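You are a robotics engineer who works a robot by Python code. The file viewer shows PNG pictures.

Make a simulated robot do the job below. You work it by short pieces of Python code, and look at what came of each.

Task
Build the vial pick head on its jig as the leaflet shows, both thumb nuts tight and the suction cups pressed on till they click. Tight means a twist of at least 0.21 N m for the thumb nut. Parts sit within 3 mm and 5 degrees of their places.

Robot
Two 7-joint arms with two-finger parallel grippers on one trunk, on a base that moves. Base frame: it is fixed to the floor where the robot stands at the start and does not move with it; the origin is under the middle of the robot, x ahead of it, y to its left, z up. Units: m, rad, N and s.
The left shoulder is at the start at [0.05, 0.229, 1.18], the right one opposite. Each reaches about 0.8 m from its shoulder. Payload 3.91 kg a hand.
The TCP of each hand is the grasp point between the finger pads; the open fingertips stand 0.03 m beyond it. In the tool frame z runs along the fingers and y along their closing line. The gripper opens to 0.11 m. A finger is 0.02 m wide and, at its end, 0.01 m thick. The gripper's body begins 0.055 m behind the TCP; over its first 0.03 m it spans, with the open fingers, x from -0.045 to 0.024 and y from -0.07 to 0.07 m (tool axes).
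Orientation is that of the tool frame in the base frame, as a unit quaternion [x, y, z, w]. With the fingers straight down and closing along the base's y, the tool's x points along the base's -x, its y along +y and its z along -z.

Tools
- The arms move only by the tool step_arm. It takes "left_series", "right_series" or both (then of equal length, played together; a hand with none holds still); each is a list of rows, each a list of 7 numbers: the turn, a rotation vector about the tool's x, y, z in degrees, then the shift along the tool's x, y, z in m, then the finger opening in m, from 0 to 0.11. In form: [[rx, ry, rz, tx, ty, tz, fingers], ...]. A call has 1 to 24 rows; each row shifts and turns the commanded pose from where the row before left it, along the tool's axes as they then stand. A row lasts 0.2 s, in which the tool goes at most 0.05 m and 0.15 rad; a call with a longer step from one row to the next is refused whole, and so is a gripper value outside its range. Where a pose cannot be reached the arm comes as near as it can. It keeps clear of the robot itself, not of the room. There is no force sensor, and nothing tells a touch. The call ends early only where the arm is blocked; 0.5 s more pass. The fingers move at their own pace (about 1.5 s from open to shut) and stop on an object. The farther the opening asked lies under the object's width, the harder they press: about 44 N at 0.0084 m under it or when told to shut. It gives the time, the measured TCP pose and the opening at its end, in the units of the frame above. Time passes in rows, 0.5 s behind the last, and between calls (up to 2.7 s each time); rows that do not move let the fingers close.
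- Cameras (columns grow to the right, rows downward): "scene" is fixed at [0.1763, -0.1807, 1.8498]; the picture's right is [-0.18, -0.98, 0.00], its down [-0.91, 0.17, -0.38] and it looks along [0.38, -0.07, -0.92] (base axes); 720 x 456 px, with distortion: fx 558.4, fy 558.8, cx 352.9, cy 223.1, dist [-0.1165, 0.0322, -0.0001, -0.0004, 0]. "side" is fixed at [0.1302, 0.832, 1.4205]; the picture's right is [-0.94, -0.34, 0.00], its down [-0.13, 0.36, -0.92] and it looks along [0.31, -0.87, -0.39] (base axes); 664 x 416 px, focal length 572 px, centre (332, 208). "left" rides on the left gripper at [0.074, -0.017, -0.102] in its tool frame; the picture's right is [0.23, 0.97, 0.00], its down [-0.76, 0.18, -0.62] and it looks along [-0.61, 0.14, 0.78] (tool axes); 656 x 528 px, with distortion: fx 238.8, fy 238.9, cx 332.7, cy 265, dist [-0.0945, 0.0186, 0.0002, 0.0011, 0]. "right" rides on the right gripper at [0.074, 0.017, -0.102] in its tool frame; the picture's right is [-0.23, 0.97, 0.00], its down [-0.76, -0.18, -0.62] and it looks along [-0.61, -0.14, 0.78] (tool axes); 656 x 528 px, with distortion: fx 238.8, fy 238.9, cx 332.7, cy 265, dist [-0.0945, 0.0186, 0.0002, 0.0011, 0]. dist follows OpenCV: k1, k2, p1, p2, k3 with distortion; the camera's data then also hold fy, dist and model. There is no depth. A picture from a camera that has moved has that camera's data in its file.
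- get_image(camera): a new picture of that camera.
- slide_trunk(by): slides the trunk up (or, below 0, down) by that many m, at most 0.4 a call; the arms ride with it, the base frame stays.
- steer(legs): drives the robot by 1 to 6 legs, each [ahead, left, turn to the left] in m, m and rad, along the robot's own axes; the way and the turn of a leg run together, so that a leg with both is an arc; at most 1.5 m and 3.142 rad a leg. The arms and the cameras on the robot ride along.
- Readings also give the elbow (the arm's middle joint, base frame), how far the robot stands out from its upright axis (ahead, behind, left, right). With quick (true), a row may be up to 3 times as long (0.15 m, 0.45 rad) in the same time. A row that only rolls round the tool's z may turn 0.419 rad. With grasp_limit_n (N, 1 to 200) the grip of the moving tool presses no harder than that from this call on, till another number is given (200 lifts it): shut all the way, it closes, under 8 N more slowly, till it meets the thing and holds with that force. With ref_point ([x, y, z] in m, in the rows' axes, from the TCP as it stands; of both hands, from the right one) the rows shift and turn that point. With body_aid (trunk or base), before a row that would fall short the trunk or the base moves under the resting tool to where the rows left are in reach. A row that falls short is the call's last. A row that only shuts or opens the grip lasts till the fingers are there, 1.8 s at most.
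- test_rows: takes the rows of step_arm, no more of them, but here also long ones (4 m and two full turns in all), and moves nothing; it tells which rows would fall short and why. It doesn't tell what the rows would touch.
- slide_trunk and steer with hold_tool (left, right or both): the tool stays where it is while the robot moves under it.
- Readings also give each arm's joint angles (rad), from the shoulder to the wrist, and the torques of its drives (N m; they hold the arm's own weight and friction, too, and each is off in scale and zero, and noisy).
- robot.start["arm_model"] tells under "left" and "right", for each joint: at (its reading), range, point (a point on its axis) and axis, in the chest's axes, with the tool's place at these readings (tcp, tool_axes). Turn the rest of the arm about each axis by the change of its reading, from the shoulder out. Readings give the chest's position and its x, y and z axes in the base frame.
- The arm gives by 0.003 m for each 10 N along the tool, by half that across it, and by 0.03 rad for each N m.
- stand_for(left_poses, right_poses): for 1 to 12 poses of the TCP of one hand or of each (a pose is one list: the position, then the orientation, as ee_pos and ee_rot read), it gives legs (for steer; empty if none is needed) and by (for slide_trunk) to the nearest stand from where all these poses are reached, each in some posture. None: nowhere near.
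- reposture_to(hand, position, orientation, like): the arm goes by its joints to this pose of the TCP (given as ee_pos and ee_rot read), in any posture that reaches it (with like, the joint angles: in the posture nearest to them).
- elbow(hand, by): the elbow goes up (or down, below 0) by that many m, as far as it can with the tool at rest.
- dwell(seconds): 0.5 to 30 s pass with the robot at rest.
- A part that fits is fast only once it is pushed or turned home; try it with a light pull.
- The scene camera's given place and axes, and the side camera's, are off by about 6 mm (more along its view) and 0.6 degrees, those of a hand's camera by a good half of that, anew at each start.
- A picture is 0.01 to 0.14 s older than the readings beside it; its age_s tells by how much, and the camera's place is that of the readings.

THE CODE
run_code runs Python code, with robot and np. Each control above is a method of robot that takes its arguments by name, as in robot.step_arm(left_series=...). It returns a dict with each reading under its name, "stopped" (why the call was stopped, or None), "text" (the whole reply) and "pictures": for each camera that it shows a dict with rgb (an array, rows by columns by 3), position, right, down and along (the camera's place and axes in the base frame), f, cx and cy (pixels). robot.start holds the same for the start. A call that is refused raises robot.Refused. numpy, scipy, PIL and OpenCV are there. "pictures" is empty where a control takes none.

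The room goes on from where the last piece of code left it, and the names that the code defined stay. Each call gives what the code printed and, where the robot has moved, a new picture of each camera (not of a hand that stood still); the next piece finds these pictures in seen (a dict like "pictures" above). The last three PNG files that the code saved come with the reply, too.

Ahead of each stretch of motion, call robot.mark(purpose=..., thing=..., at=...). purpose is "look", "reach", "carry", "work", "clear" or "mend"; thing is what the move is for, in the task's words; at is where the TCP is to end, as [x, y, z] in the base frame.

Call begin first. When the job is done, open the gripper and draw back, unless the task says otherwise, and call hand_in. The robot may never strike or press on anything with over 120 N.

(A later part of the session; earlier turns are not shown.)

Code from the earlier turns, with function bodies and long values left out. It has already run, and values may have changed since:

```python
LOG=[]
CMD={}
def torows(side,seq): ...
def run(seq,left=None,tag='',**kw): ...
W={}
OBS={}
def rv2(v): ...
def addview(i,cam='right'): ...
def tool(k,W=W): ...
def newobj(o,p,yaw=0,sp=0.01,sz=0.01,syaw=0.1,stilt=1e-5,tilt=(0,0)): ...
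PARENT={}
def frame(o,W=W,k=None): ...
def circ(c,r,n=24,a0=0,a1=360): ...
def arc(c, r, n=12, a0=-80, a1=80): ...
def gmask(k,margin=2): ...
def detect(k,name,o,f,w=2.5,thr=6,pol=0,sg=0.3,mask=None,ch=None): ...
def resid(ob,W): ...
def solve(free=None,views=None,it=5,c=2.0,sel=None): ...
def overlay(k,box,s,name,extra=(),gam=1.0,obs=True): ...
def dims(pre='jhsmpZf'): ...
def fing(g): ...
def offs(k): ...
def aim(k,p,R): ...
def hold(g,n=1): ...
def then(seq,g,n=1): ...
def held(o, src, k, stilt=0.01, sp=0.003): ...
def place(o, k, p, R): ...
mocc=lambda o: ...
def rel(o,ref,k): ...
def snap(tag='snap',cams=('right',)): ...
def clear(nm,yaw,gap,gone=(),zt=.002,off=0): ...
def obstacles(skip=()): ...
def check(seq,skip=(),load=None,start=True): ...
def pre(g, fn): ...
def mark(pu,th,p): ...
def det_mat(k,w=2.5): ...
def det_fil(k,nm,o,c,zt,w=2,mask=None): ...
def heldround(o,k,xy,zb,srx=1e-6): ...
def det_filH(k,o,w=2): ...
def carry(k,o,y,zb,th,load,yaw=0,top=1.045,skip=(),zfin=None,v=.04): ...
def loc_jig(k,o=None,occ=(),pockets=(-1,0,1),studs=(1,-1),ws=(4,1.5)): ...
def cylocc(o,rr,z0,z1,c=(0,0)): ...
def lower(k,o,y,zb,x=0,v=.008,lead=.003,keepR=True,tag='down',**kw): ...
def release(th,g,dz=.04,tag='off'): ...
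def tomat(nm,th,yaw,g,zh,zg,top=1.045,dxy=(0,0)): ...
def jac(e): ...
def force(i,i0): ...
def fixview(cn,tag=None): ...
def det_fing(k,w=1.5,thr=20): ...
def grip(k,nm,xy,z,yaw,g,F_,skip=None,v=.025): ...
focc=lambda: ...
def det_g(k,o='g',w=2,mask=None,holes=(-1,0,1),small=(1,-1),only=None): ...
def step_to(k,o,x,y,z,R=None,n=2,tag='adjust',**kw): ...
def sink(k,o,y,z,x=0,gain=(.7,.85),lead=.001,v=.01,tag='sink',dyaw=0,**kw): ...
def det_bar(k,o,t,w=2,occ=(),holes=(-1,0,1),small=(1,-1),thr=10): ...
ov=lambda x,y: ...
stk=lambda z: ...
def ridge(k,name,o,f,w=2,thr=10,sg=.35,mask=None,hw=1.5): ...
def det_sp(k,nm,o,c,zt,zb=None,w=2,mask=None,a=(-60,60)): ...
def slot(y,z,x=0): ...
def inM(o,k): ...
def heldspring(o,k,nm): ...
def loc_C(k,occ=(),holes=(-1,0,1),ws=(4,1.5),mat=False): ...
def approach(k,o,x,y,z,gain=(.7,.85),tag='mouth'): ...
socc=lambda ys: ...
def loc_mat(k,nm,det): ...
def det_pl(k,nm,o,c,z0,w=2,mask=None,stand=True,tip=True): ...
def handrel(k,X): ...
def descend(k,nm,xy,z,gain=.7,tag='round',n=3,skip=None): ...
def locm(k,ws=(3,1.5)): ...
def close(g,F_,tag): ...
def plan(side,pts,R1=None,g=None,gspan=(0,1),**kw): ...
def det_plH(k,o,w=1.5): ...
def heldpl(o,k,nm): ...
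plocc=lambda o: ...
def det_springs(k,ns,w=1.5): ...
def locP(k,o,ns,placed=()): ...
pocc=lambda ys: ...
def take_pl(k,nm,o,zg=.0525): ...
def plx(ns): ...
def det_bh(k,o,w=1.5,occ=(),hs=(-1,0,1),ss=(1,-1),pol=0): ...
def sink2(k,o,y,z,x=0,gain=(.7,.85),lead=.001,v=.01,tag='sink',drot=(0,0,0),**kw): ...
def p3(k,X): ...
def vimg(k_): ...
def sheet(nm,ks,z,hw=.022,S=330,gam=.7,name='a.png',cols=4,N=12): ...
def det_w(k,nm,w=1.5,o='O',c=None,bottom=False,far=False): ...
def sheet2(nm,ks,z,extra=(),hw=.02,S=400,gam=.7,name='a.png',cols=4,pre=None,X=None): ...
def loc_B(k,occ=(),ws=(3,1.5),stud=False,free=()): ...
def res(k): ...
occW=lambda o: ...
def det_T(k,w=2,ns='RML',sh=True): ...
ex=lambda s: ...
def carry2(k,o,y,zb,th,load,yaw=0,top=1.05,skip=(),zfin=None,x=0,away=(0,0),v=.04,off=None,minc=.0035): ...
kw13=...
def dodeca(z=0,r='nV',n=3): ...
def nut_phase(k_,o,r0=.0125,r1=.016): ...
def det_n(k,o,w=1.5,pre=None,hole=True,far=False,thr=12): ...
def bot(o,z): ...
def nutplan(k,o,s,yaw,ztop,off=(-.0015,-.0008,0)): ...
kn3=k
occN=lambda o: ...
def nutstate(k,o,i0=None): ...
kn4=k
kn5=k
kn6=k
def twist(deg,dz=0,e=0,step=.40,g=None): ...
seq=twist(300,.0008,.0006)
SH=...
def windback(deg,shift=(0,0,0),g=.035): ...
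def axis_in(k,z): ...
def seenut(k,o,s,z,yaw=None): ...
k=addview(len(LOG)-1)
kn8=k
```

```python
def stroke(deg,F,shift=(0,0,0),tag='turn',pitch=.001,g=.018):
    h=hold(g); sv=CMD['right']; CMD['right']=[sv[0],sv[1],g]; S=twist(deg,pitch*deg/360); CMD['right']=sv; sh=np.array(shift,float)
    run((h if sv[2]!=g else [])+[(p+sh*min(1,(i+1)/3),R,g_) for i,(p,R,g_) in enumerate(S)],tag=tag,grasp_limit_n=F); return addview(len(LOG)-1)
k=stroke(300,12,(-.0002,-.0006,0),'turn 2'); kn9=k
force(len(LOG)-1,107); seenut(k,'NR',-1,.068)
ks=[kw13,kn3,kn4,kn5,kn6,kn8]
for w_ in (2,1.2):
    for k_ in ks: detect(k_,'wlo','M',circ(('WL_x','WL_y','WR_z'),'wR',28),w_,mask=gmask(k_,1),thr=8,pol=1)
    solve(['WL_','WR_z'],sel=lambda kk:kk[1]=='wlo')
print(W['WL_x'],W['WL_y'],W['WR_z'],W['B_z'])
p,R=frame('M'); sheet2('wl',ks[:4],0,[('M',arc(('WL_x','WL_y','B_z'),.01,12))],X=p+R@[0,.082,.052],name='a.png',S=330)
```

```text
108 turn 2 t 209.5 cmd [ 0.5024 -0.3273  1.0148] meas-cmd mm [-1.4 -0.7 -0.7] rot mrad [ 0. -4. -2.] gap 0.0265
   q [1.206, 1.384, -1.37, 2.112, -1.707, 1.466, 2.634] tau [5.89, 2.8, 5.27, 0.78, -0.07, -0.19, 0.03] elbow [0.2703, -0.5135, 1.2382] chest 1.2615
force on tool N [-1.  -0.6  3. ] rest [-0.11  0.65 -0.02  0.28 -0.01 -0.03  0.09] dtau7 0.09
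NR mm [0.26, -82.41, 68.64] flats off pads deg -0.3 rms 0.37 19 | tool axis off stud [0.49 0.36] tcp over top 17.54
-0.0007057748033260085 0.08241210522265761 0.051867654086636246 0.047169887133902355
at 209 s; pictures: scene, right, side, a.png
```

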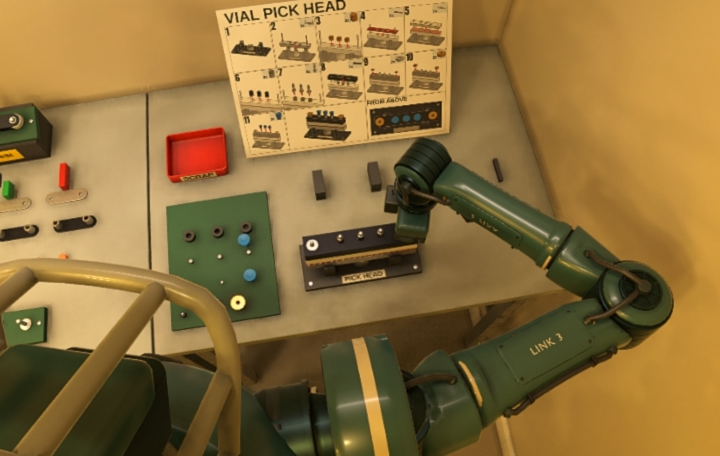

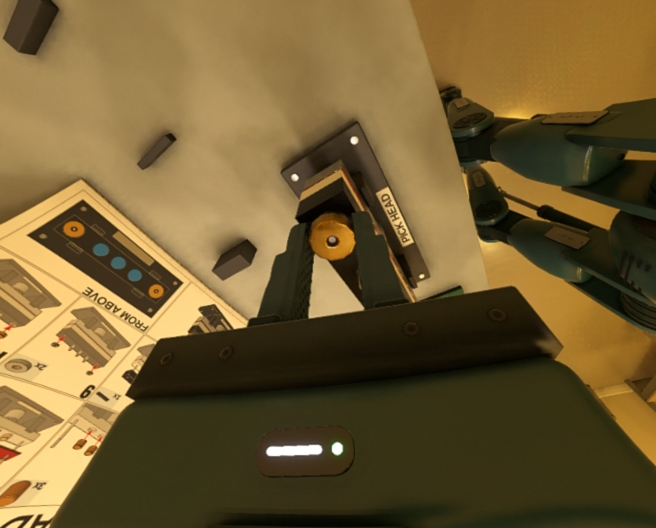

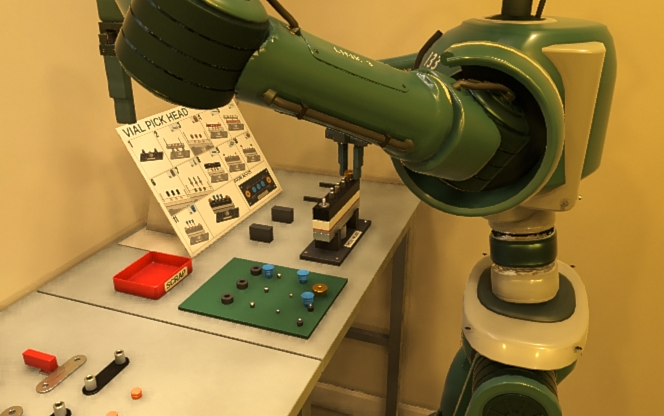

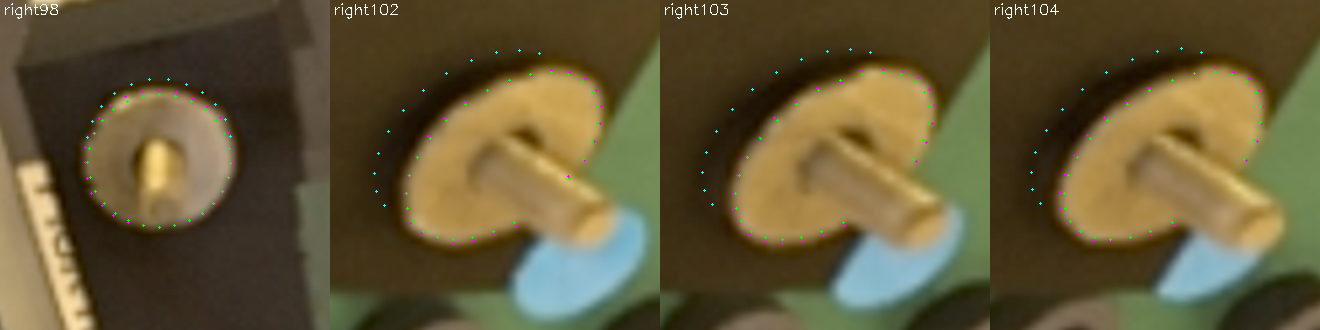

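```python
def back(o,s,z,shift=(0,0,0),deg=300):
    run(windback(deg,shift),tag='wind back'); k=addview(len(LOG)-1); return (k,)+seenut(k,o,s,z)
k,off,ov=back('NR',-1,.068,(-.0002,-.0002,.0003)); i0=len(LOG)-1
overlay(k,(280,170,400,280),8,'a.png',gam=.7,extra=[('M',circ(('WR_x','WR_y','WR_z'),'wR',28))])
if W['NR_z']>.0675:
    k=stroke(300,12,np.r_[-.5*off,0],'turn 3'); force(len(LOG)-1,i0); seenut(k,'NR',-1,.0672)
```

```text
109 wind back t 213.3 cmd [ 0.5022 -0.3275  1.0151] meas-cmd mm [ 0.2  0.  -1.9] rot mrad [-1. -6.  0.] gap 0.0346
   q [1.237, 1.386, -1.405, 2.114, -1.707, 1.461, -2.601] tau [6.63, 2.88, 5.96, 0.59, -0.01, 0.03, -0.05] elbow [0.2662, -0.5128, 1.2395] chest 1.261
NR mm [0.37, -82.2, 67.94] flats off pads deg -0.4 rms 0.25 30 | tool axis off stud [0.36 0.26] tcp over top 17.43
110 turn 3 t 217.5 cmd [ 0.502  -0.3276  1.0143] meas-cmd mm [ 0.6  0.7 -1.5] rot mrad [ 2. -2. -5.] gap 0.0267
   q [1.232, 1.384, -1.4, 2.112, -1.707, 1.463, 2.639] tau [5.91, 2.33, 5.26, 0.74, -0.06, 0.02, 0.01] elbow [0.2653, -0.5118, 1.2379] chest 1.2587
force on tool N [-0.2 -0.   2.6] rest [ 0.02 -0.42 -0.02  0.28 -0.03  0.02  0.06] dtau7 0.06
NR mm [0.4, -82.42, 67.77] flats off pads deg 0.3 rms 0.39 18 | tool axis off stud [0.49 0.12] tcp over top 16.76
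at 217 s; pictures: scene, side, a.png
```

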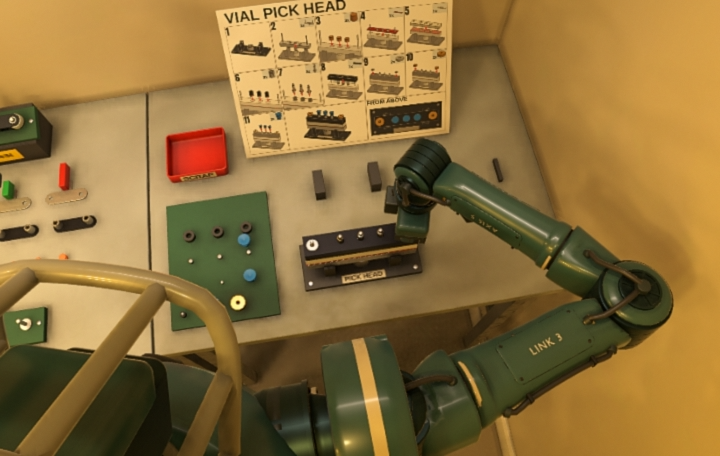

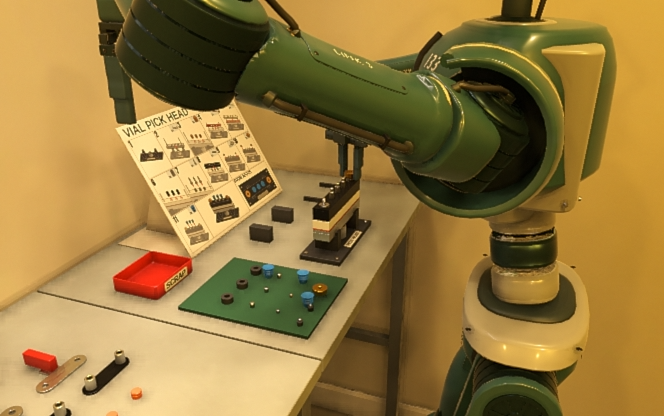

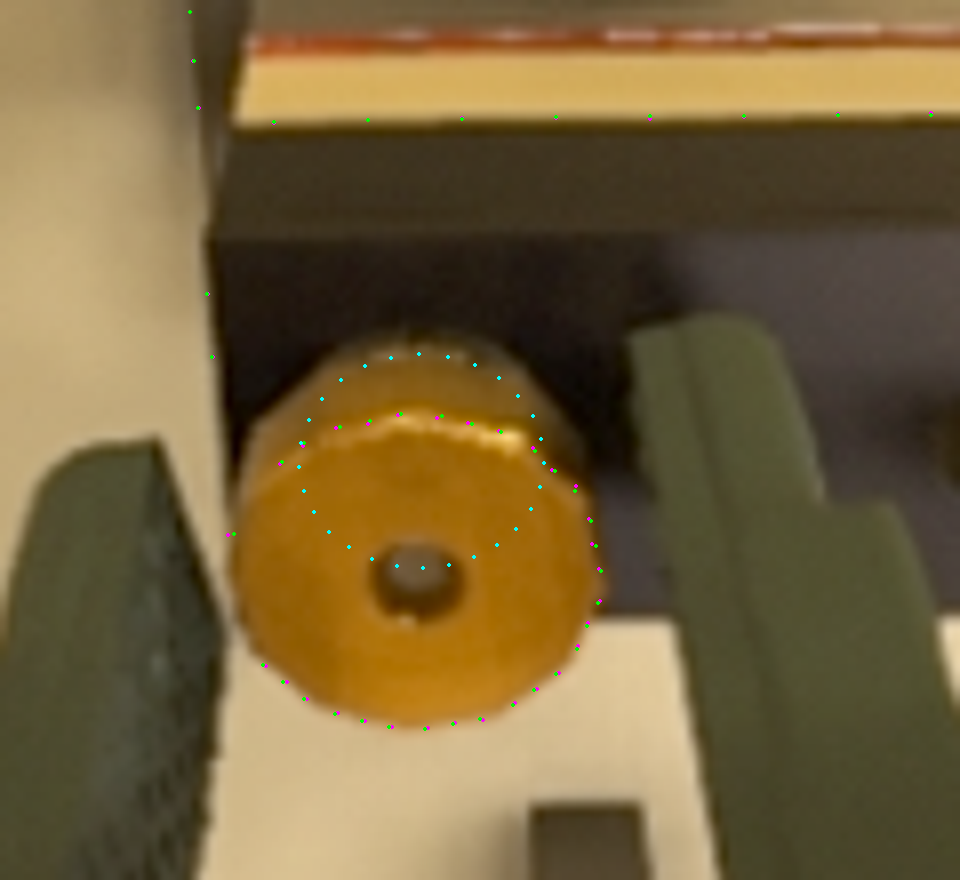

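```python
k,off,ov=back('NR',-1,.067,(-.0002,0,.0015)); i0=len(LOG)-1
overlay(k,(280,170,400,280),8,'a.png',gam=.7,extra=[('M',circ(('WR_x','WR_y','WR_z'),'wR',28))])
if W['NR_z']>.0666:
    k=stroke(300,12,np.r_[-.5*off,0],'turn 4',pitch=.0007); force(len(LOG)-1,i0); seenut(k,'NR',-1,.0665)
    overlay(k,(280,170,400,280),8,'b.png',gam=.7)
```

```text
111 wind back t 221.3 cmd [ 0.5018 -0.3276  1.0158] meas-cmd mm [-1.1 -1.  -1.8] rot mrad [ 1. -4.  2.] gap 0.0346
   q [1.236, 1.386, -1.407, 2.115, -1.71, 1.457, -2.602] tau [6.83, 2.74, 5.96, 0.57, -0.01, 0.04, -0.07] elbow [0.2681, -0.5127, 1.2378] chest 1.2617
NR mm [0.36, -82.19, 67.05] flats off pads deg 0.8 rms 0.34 32 | tool axis off stud [-0.08  0.06] tcp over top 18.33
112 turn 4 t 226.4 cmd [ 0.5019 -0.3277  1.0152] meas-cmd mm [ 0.7 -0.4 -3.1] rot mrad [ 2. -2. -1.] gap 0.0265
   q [1.232, 1.388, -1.396, 2.114, -1.705, 1.464, 2.634] tau [9.38, 2.82, 7.57, 0.63, 0.03, 0.33, -0.09] elbow [0.2669, -0.5146, 1.2369] chest 1.258
force on tool N [ 1.2  0.8 -7.6] rest [ 0.51 -0.64 -0.23 -0.22  0.    0.02 -0.02] dtau7 -0.02
NR mm [0.57, -82.18, 66.61] flats off pads deg -0.4 rms 0.54 21 | tool axis off stud [ 0.44 -0.3 ] tcp over top 17.96
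at 226 s; pictures: scene, side, a.png, b.png
```

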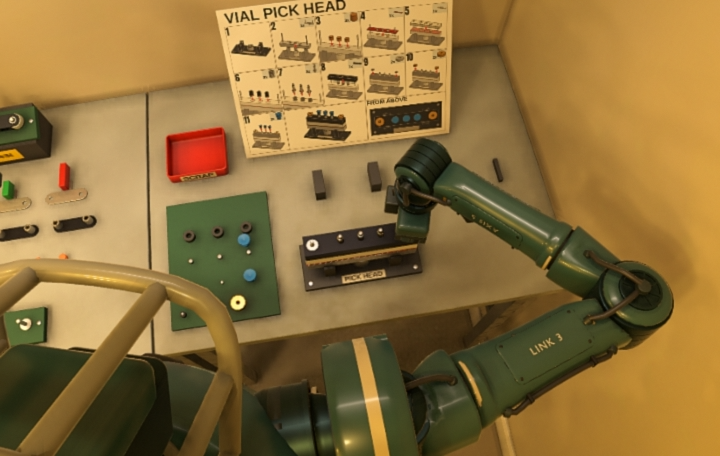

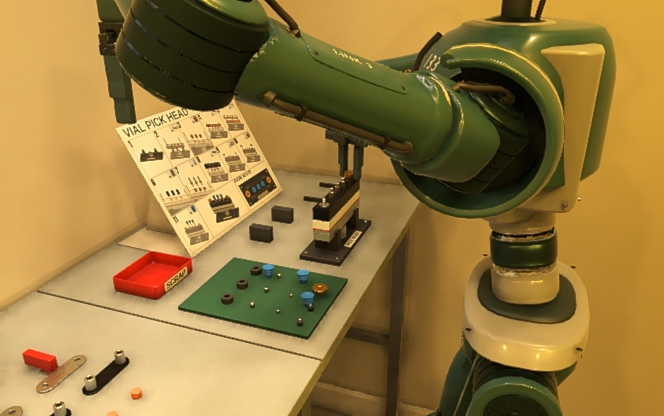

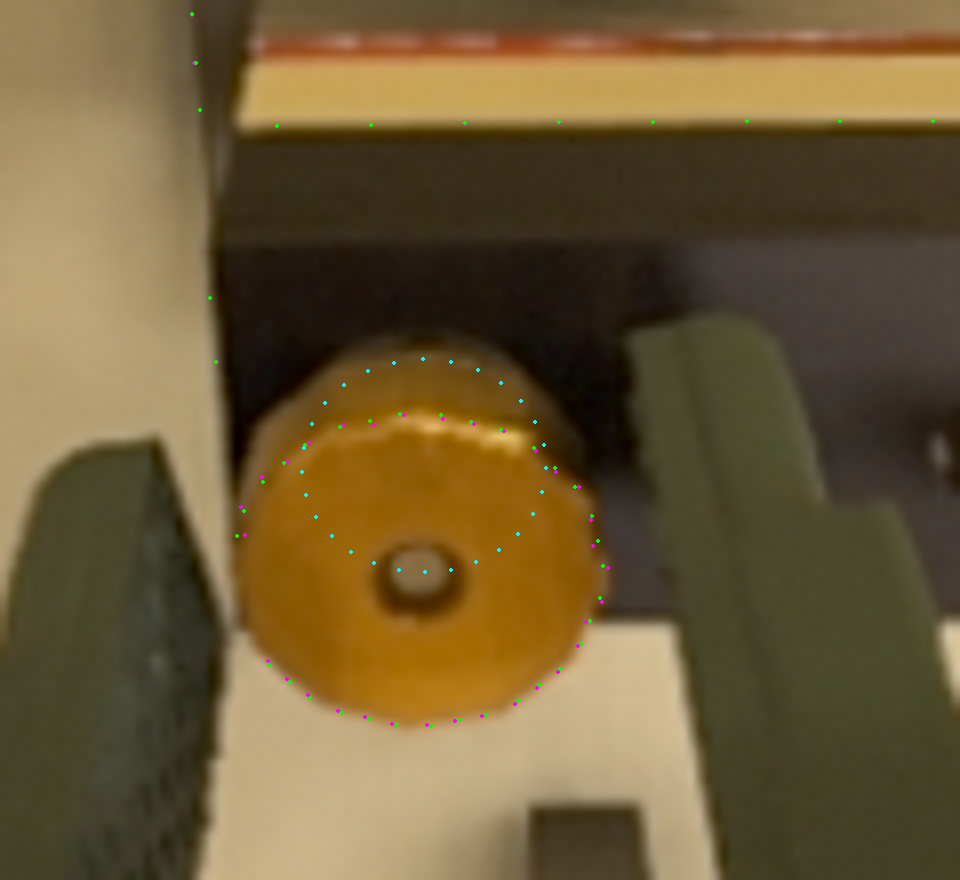

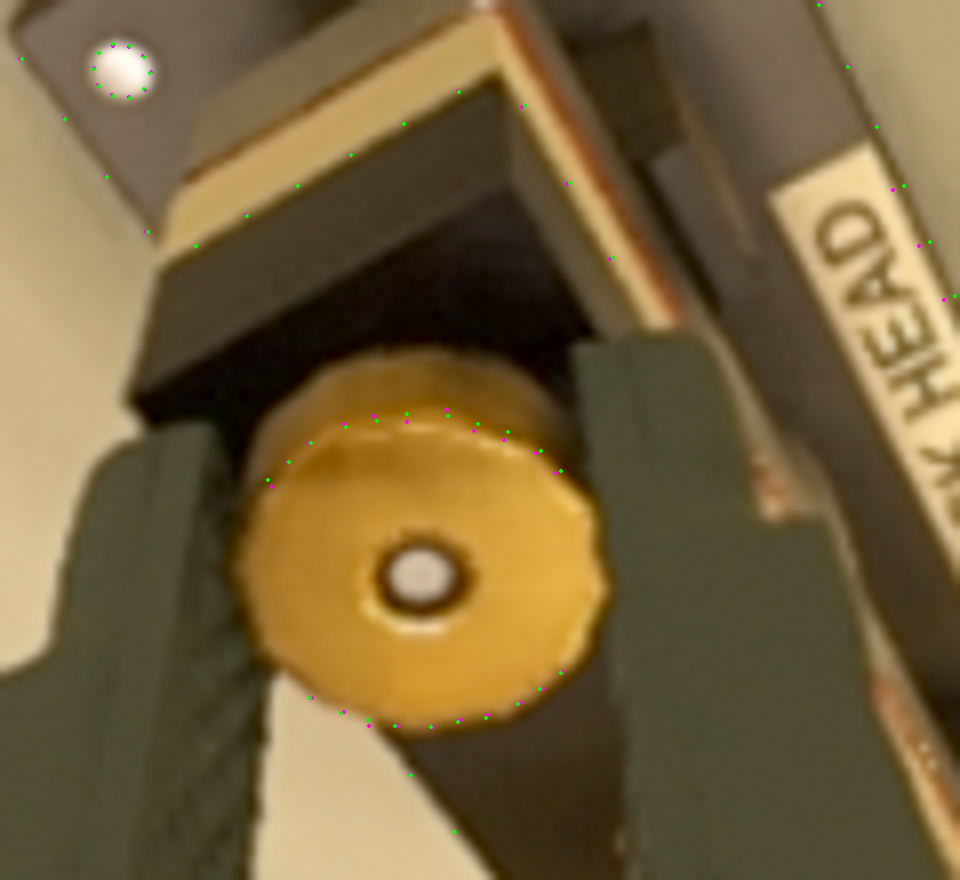

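```python
k,off,ov=back('NR',-1,.0662,(-.0002,0,-.0003)); i0=len(LOG)-1
overlay(k,(280,170,400,280),8,'a.png',gam=.7,extra=[('M',circ(('WR_x','WR_y','WR_z'),'wR',28))])
def tau7(n=4):
    v=[robot.get_image(camera='side')['right_joint torques'][6] for _ in range(n)]; return np.round(v,2)
print('tau7 open',tau7())
k=stroke(90,12,np.r_[-.5*off,0],'turn 5a'); force(len(LOG)-1,i0); seenut(k,'NR',-1,.066); print('tau7',tau7())
overlay(k,(280,170,400,280),8,'b.png',gam=.7)
```

```text
113 wind back t 230.9 cmd [ 0.5017 -0.3277  1.0149] meas-cmd mm [ 1.  -0.  -2.8] rot mrad [ 3. -4. -6.] gap 0.0347
   q [1.23, 1.386, -1.396, 2.112, -1.705, 1.463, -2.599] tau [6.75, 2.25, 5.56, 0.46, -0.07, -0.08, -0.01] elbow [0.2663, -0.5136, 1.238] chest 1.2585
NR mm [0.37, -82.38, 66.23] flats off pads deg 0.6 rms 0.28 29 | tool axis off stud [0.04 0.01] tcp over top 18.45
Traceback (most recent call last):
  File "code123", line 5, in <module>
    print('tau7 open',tau7())
                      ~~~~^^
  File "code123", line 4, in tau7
    v=[robot.get_image(camera='side')['right_joint torques'][6] for _ in range(n)]; return np.round(v,2)
       ~~~~~~~~~~~~~~~~~~~~~~~~~~~~~~^^^^^^^^^^^^^^^^^^^^^^^
KeyError: 'right_joint torques'
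at 231 s; pictures: scene, right, side, a.png
```

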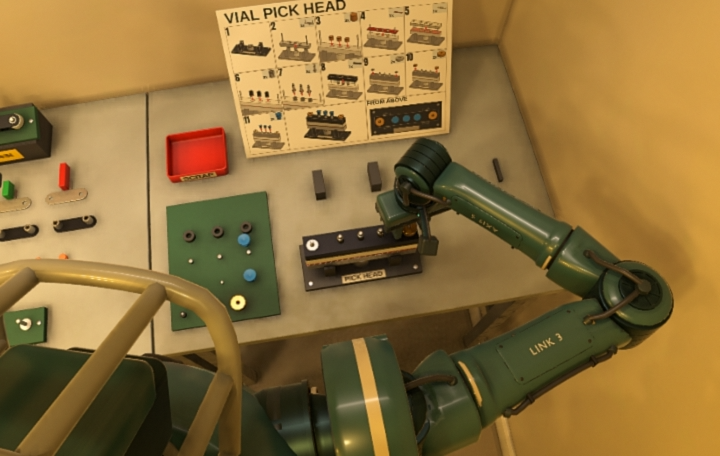

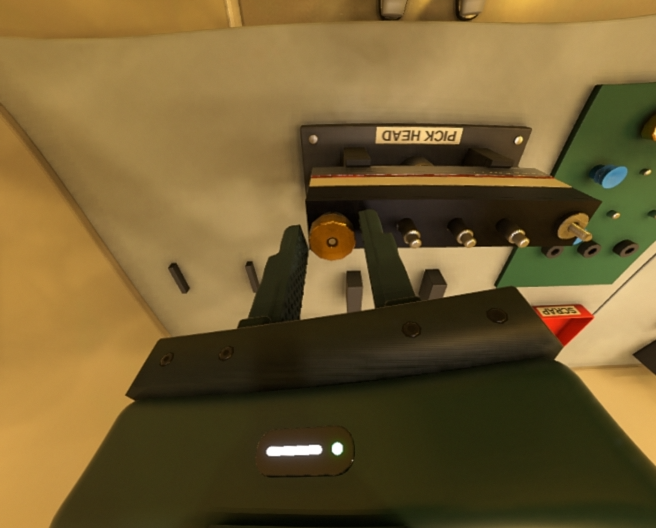

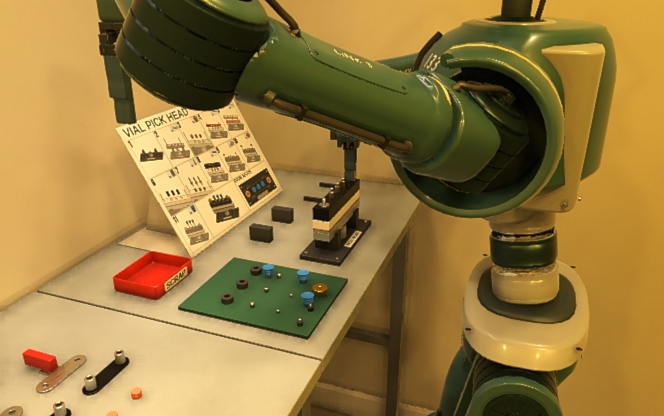

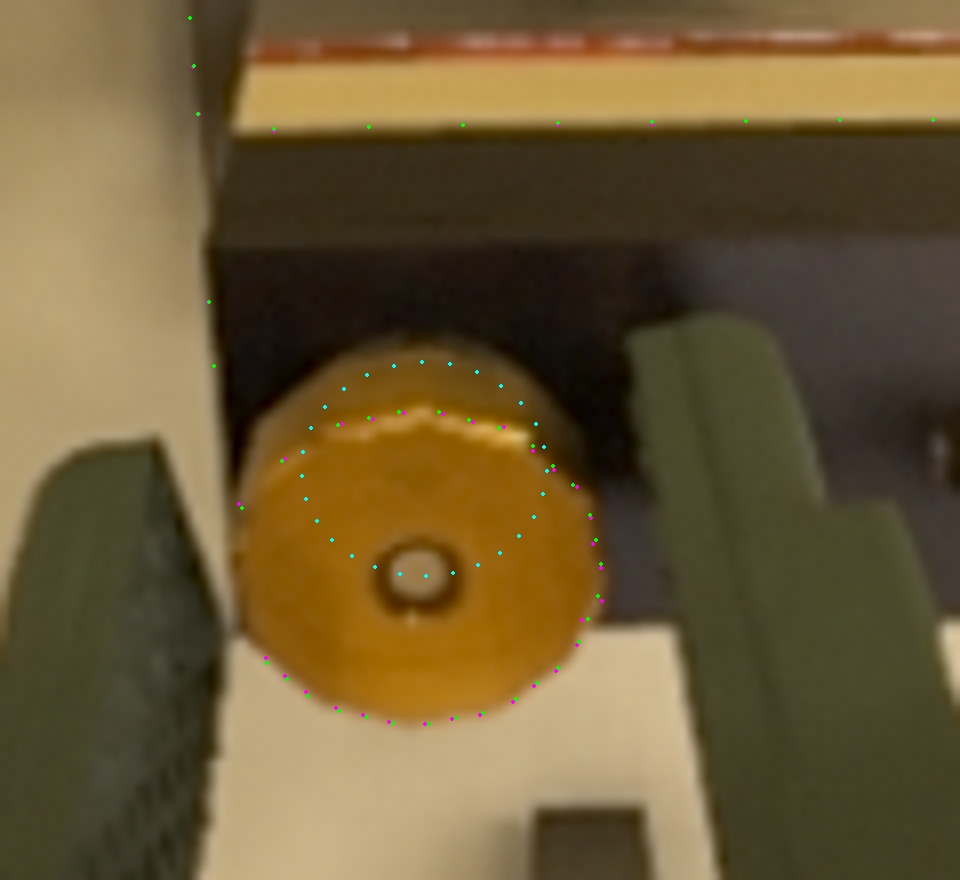

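```python
def tau7(n=5):
    v=[robot.test_rows(right_series=[[0,0,0,0,0,0,float(CMD['right'][2])]])['right_joint torques'][6] for _ in range(n)]; return np.round(v,2), round(float(np.mean(v)),3)
print('tau7 open',tau7())
k=stroke(90,12,(0,0,-.0003),'turn 5a'); force(len(LOG)-1,i0); seenut(k,'NR',-1,.066); print('tau7',tau7())
overlay(k,(280,170,400,280),8,'b.png',gam=.7)
```

```text
Traceback (most recent call last):
  File "code124", line 3, in <module>
    print('tau7 open',tau7())
                      ~~~~^^
  File "code124", line 2, in tau7
    v=[robot.test_rows(right_series=[[0,0,0,0,0,0,float(CMD['right'][2])]])['right_joint torques'][6] for _ in range(n)]; return np.round(v,2), round(float(np.mean(v)),3)
       ~~~~~~~~~~~~~~~~~~~~~~~~~~~~~~~~~~~~~~~~~~~~~~~~~~~~~~~~~~~~~~~~~~~~^^^^^^^^^^^^^^^^^^^^^^^
KeyError: 'right_joint torques'
at 231 s; pictures: scene, side
```

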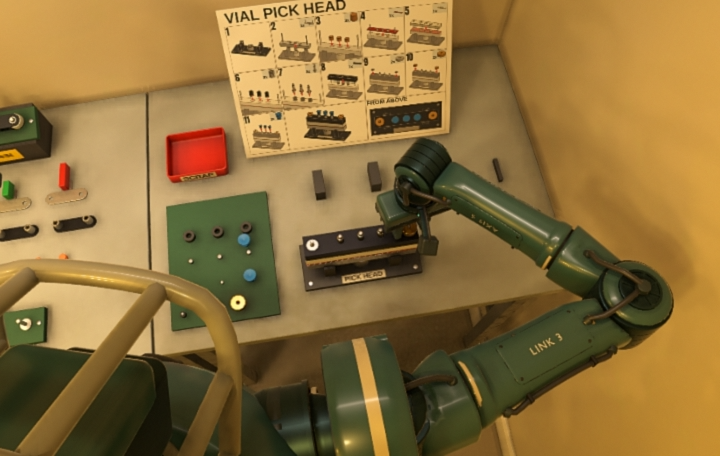

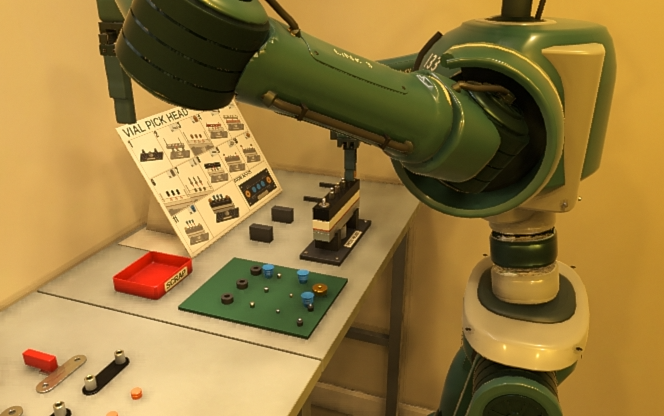

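```python
r=robot.test_rows(right_series=[[0,0,0,0,0,0,float(CMD['right'][2])]]); print(list(r.keys())); print(r['text'][:600])
r=robot.get_image(camera='side'); print(list(r.keys()))
k=stroke(90,12,(0,0,-.0003),'turn 5a'); force(len(LOG)-1,i0); seenut(k,'NR',-1,.066)
overlay(k,(280,170,400,280),8,'b.png',gam=.7)
```

```text
['stopped', 'text', 'every row is in reach', 'pictures']
every row is in reach
['stopped', 'text', 'taken', 'pictures']
114 turn 5a t 233.3 cmd [ 0.5017 -0.3277  1.0144] meas-cmd mm [ 1.  -0.1 -2.6] rot mrad [-1. -2.  1.] gap 0.0268
   q [1.232, 1.386, -1.398, 2.114, -1.709, 1.463, -1.03] tau [7.05, 3.09, 6.17, 0.78, -0.18, -0.27, 0.05] elbow [0.2663, -0.5136, 1.238] chest 1.2582
force on tool N [-1.  -0.1 -1.2] rest [-0.3   0.95  0.05  0.4  -0.01 -0.04  0.06] dtau7 0.06
NR mm [0.53, -82.47, 65.64] flats off pads deg 0.4 rms 0.16 22 | tool axis off stud [0.4  0.18] tcp over top 18.93
at 233 s; pictures: scene, right, side, b.png
```

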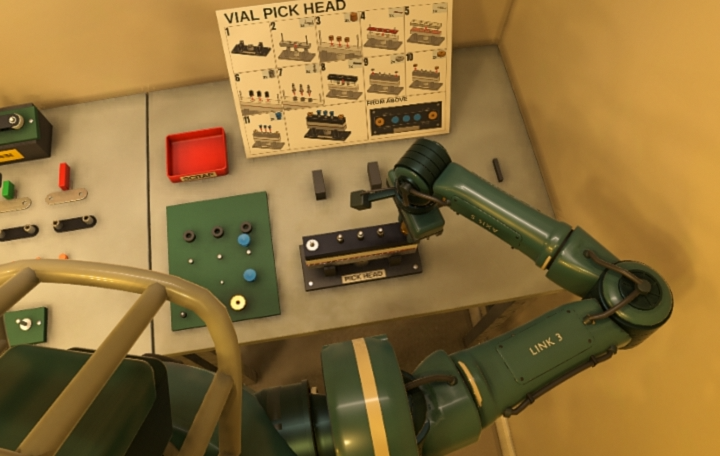

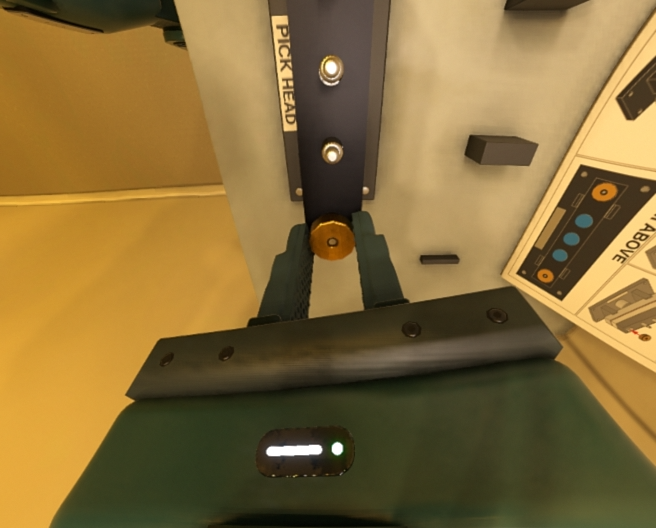

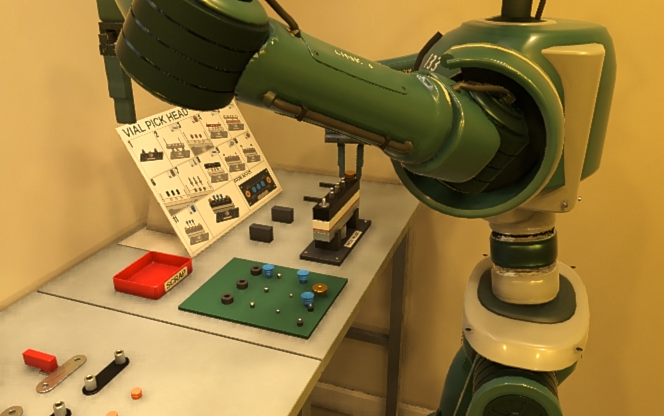

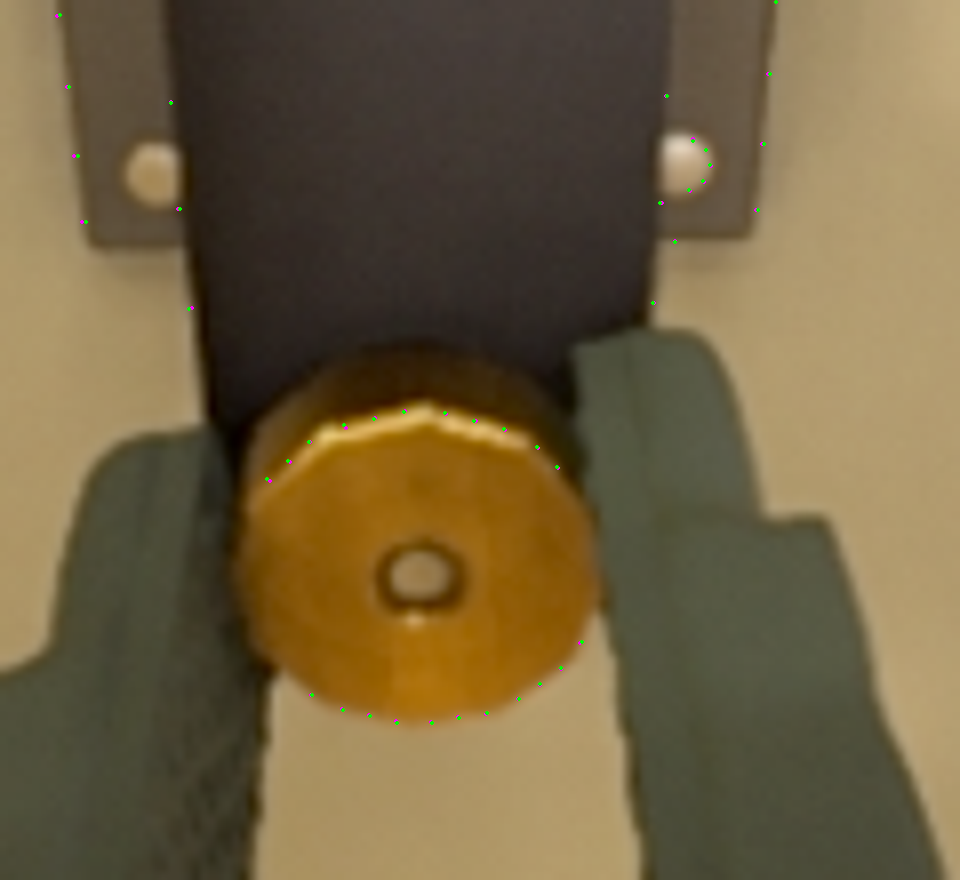

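```python
TOT=1290
def t7(): return LOG[-1]['r']['right_joint torques'][6]
for j in range(3):
    k=stroke(70,12,tag='turn 5'); TOT+=70; force(len(LOG)-1,i0); seenut(k,'NR',-1,.0655)
    p,R=tool(k); ty=np.arctan2(R[1,0],R[0,0])-np.arctan2(frame('M')[1][1,0],frame('M')[1][0,0])+np.radians(15)
    if t7()>.14 or abs(np.degrees(W['NR_yaw']-ty))>3 or LOG[-1]['r']['right_finger_gap']>.0272: break
print(TOT)
overlay(k,(280,170,400,280),8,'b.png',gam=.7)
```

```text
115 turn 5 t 234.7 cmd [ 0.5017 -0.3277  1.0142] meas-cmd mm [ 1.1 -0.  -2.6] rot mrad [-5. -3. -3.] gap 0.0268
   q [1.243, 1.384, -1.412, 2.114, -1.71, 1.463, 0.197] tau [6.94, 2.71, 5.99, 0.64, -0.08, -0.07, -0.02] elbow [0.2678, -0.5157, 1.237] chest 1.2585
force on tool N [ 0.1  0.1 -1.3] rest [-0.2   0.36  0.08  0.15 -0.   -0.01 -0.01] dtau7 -0.01
NR mm [-0.03, -82.26, 65.0] flats off pads deg -0.6 rms 0.16 22 | tool axis off stud [0.64 0.08] tcp over top 19.14
116 turn 5 t 236.0 cmd [ 0.5017 -0.3277  1.014 ] meas-cmd mm [ 0.8 -0.6 -1.9] rot mrad [-4.  1. -3.] gap 0.0268
   q [1.185, 1.379, -1.349, 2.11, -1.714, 1.478, 1.415] tau [6.76, 2.11, 6.01, 1.28, 0.23, -0.4, 0.08] elbow [0.2697, -0.51, 1.2317] chest 1.2585
force on tool N [-0.1 -2.2 -1. ] rest [-0.31  0.67  0.11  0.2   0.   -0.03  0.09] dtau7 0.09
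NR mm [0.35, -81.44, 64.65] flats off pads deg -1.5 rms 0.4 18 | tool axis off stud [ 0.81 -0.06] tcp over top 19.44
117 turn 5 t 237.4 cmd [ 0.5017 -0.3277  1.0138] meas-cmd mm [ 0.4 -0.1 -1.6] rot mrad [ 1. -1.  3.] gap 0.027
   q [1.206, 1.382, -1.372, 2.112, -1.709, 1.471, 2.634] tau [6.96, 3.02, 5.84, 0.37, 0.04, 0.02, 0.06] elbow [0.267, -0.5134, 1.2389] chest 1.2576
force on tool N [ 0.8  0.1 -1.5] rest [-0.07  0.58  0.03 -0.25  0.03 -0.03  0.07] dtau7 0.07
NR mm [0.3, -82.24, 66.18] flats off pads deg 6.7 rms 0.45 18 | tool axis off stud [0.38 0.14] tcp over top 17.45
1500
at 237 s; pictures: scene, right, side, b.png
```

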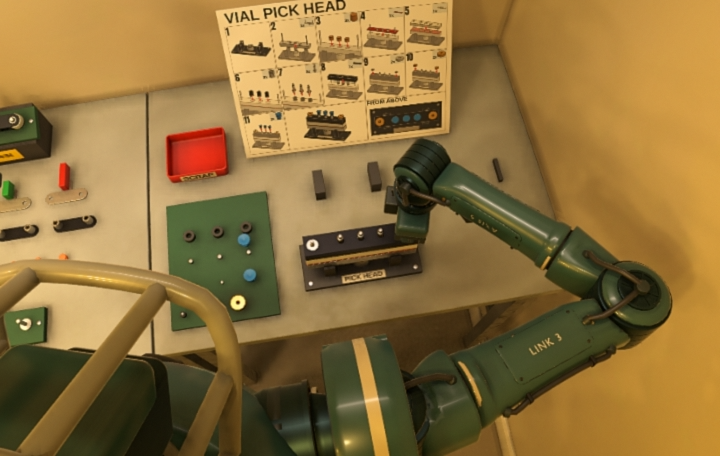

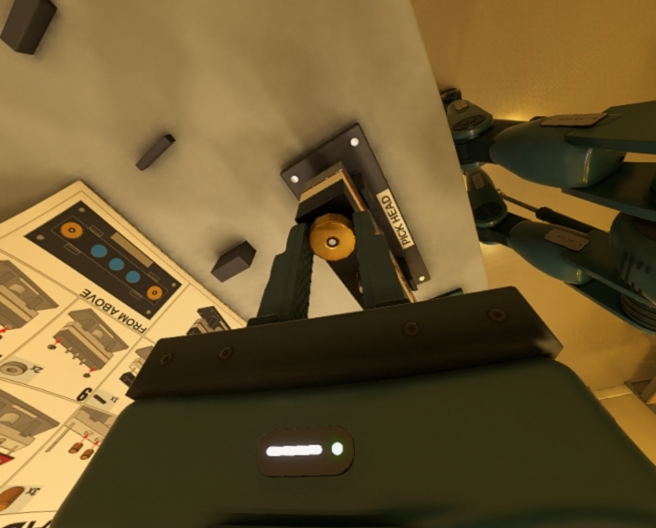

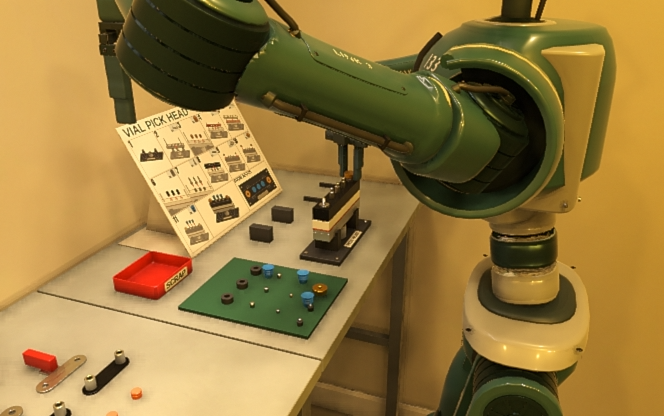

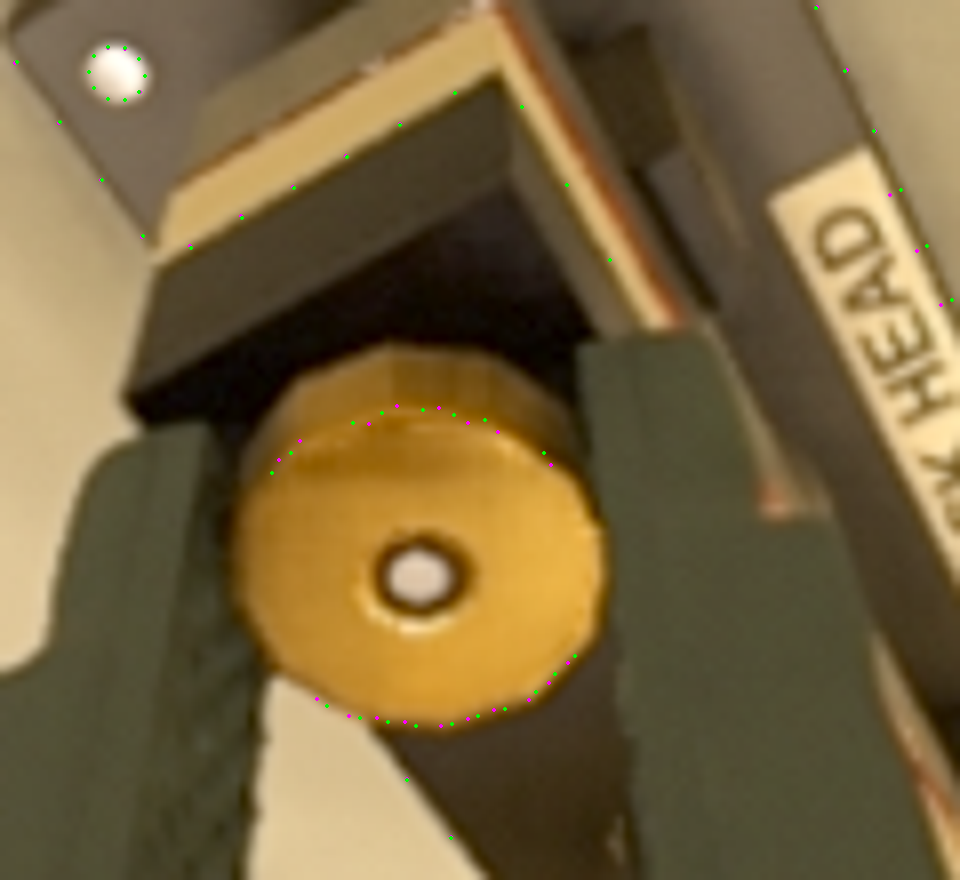

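```python
k,off,ov=back('NR',-1,.0655,(-.0003,0,0),deg=126.7); i0=len(LOG)-1
overlay(k,(280,170,400,280),8,'a.png',gam=.7)
for i in range(102,len(LOG)): print(i,LOG[i]['tag'],LOG[i]['r']['right_joint torques'][6],LOG[i]['r']['right_finger_gap'])
```

```text
118 wind back t 239.7 cmd [ 0.5014 -0.3277  1.0138] meas-cmd mm [-0.1  0.5 -2.2] rot mrad [1. 0. 6.] gap 0.0351
   q [1.222, 1.384, -1.389, 2.112, -1.707, 1.466, 0.417] tau [7.52, 2.28, 5.82, 0.89, -0.08, 0.03, 0.01] elbow [0.2649, -0.5139, 1.237] chest 1.2594
NR mm [0.27, -82.56, 65.42] flats off pads deg 3.4 rms 0.28 30 | tool axis off stud [ 0.57 -0.01] tcp over top 18.49
102 nut hover -0.05 0.0267
103 sink 0.02 0.0267
104 sink -0.06 0.0267
105 sink 0.06 0.0264
106 turn 1 0.03 0.0264
107 wind back -0.06 0.0345
108 turn 2 0.03 0.0265
109 wind back -0.05 0.0346
110 turn 3 0.01 0.0267
111 wind back -0.07 0.0346
112 turn 4 -0.09 0.0265
113 wind back -0.01 0.0347
114 turn 5a 0.05 0.0268
115 turn 5 -0.02 0.0268
116 turn 5 0.08 0.0268
117 turn 5 0.06 0.027
118 wind back 0.01 0.0351
at 240 s; pictures: scene, right, side, a.png
```

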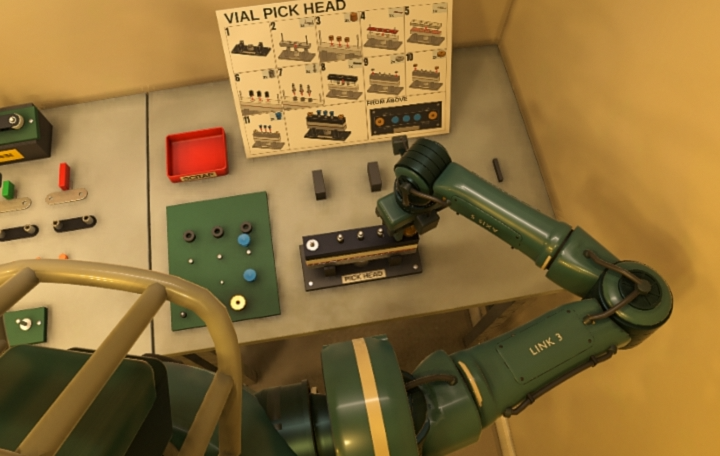

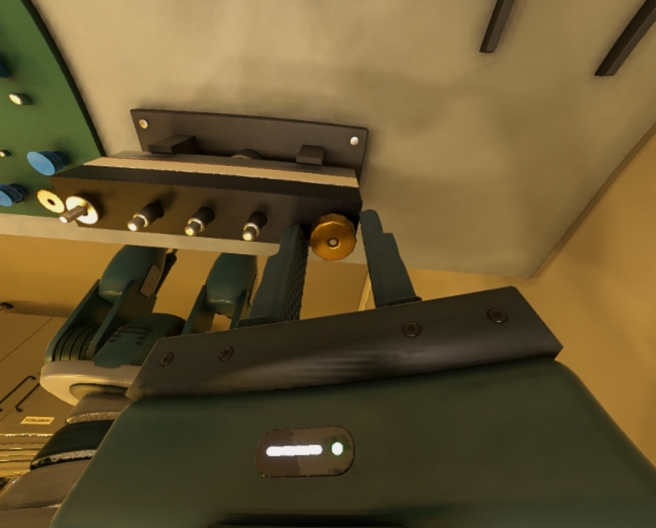

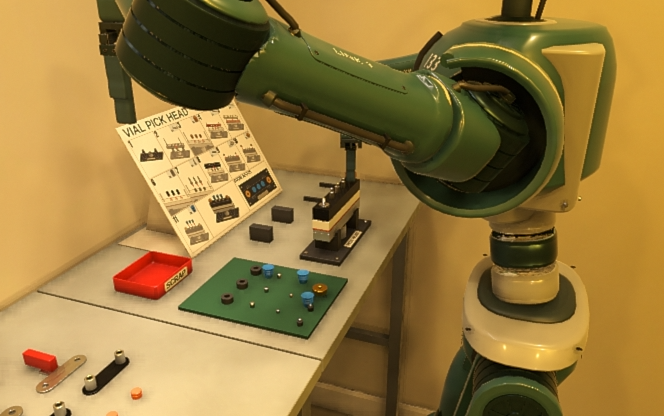

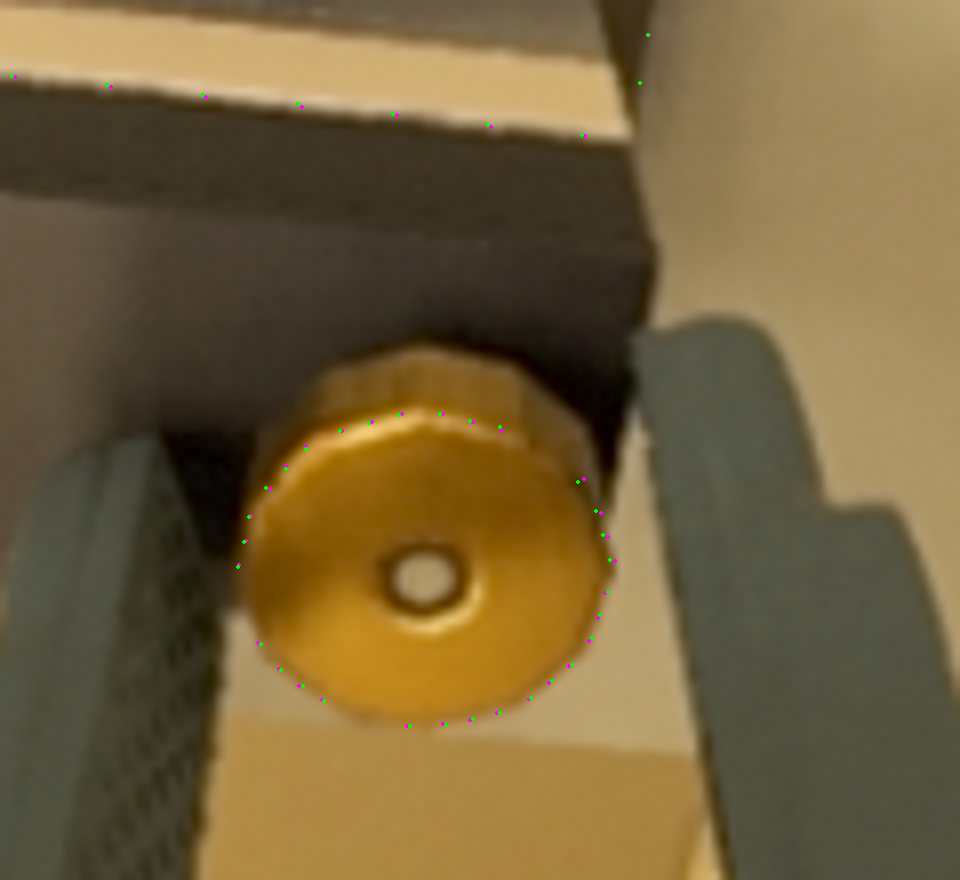

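```python
def nyaw(o): return np.degrees(W[o+'_yaw'])
y0=nyaw('NR')
k=stroke(10,30,(-.0004,0,0),'tighten'); force(len(LOG)-1,i0); seenut(k,'NR',-1,.0654); print('nut turned',round(y0-nyaw('NR'),1))
overlay(k,(280,170,400,280),8,'a.png',gam=.7)
```

```text
119 tighten t 241.1 cmd [ 0.5012 -0.3277  1.0138] meas-cmd mm [-0.2  0.3 -2.2] rot mrad [-1. -2. 12.] gap 0.0264
   q [1.213, 1.384, -1.381, 2.114, -1.71, 1.466, 0.586] tau [6.24, 2.62, 4.98, 0.71, 0.18, -0.02, 0.3] elbow [0.2649, -0.5139, 1.237] chest 1.2594
force on tool N [ 0.7 -0.9  2.9] rest [-0.21  0.72  0.13 -0.43  0.05 -0.03  0.29] dtau7 0.29
NR mm [0.47, -82.03, 66.21] flats off pads deg 2.5 rms 0.26 22 | tool axis off stud [0.45 0.01] tcp over top 17.66
nut turned 10.5
at 241 s; pictures: scene, right, side, a.png
```

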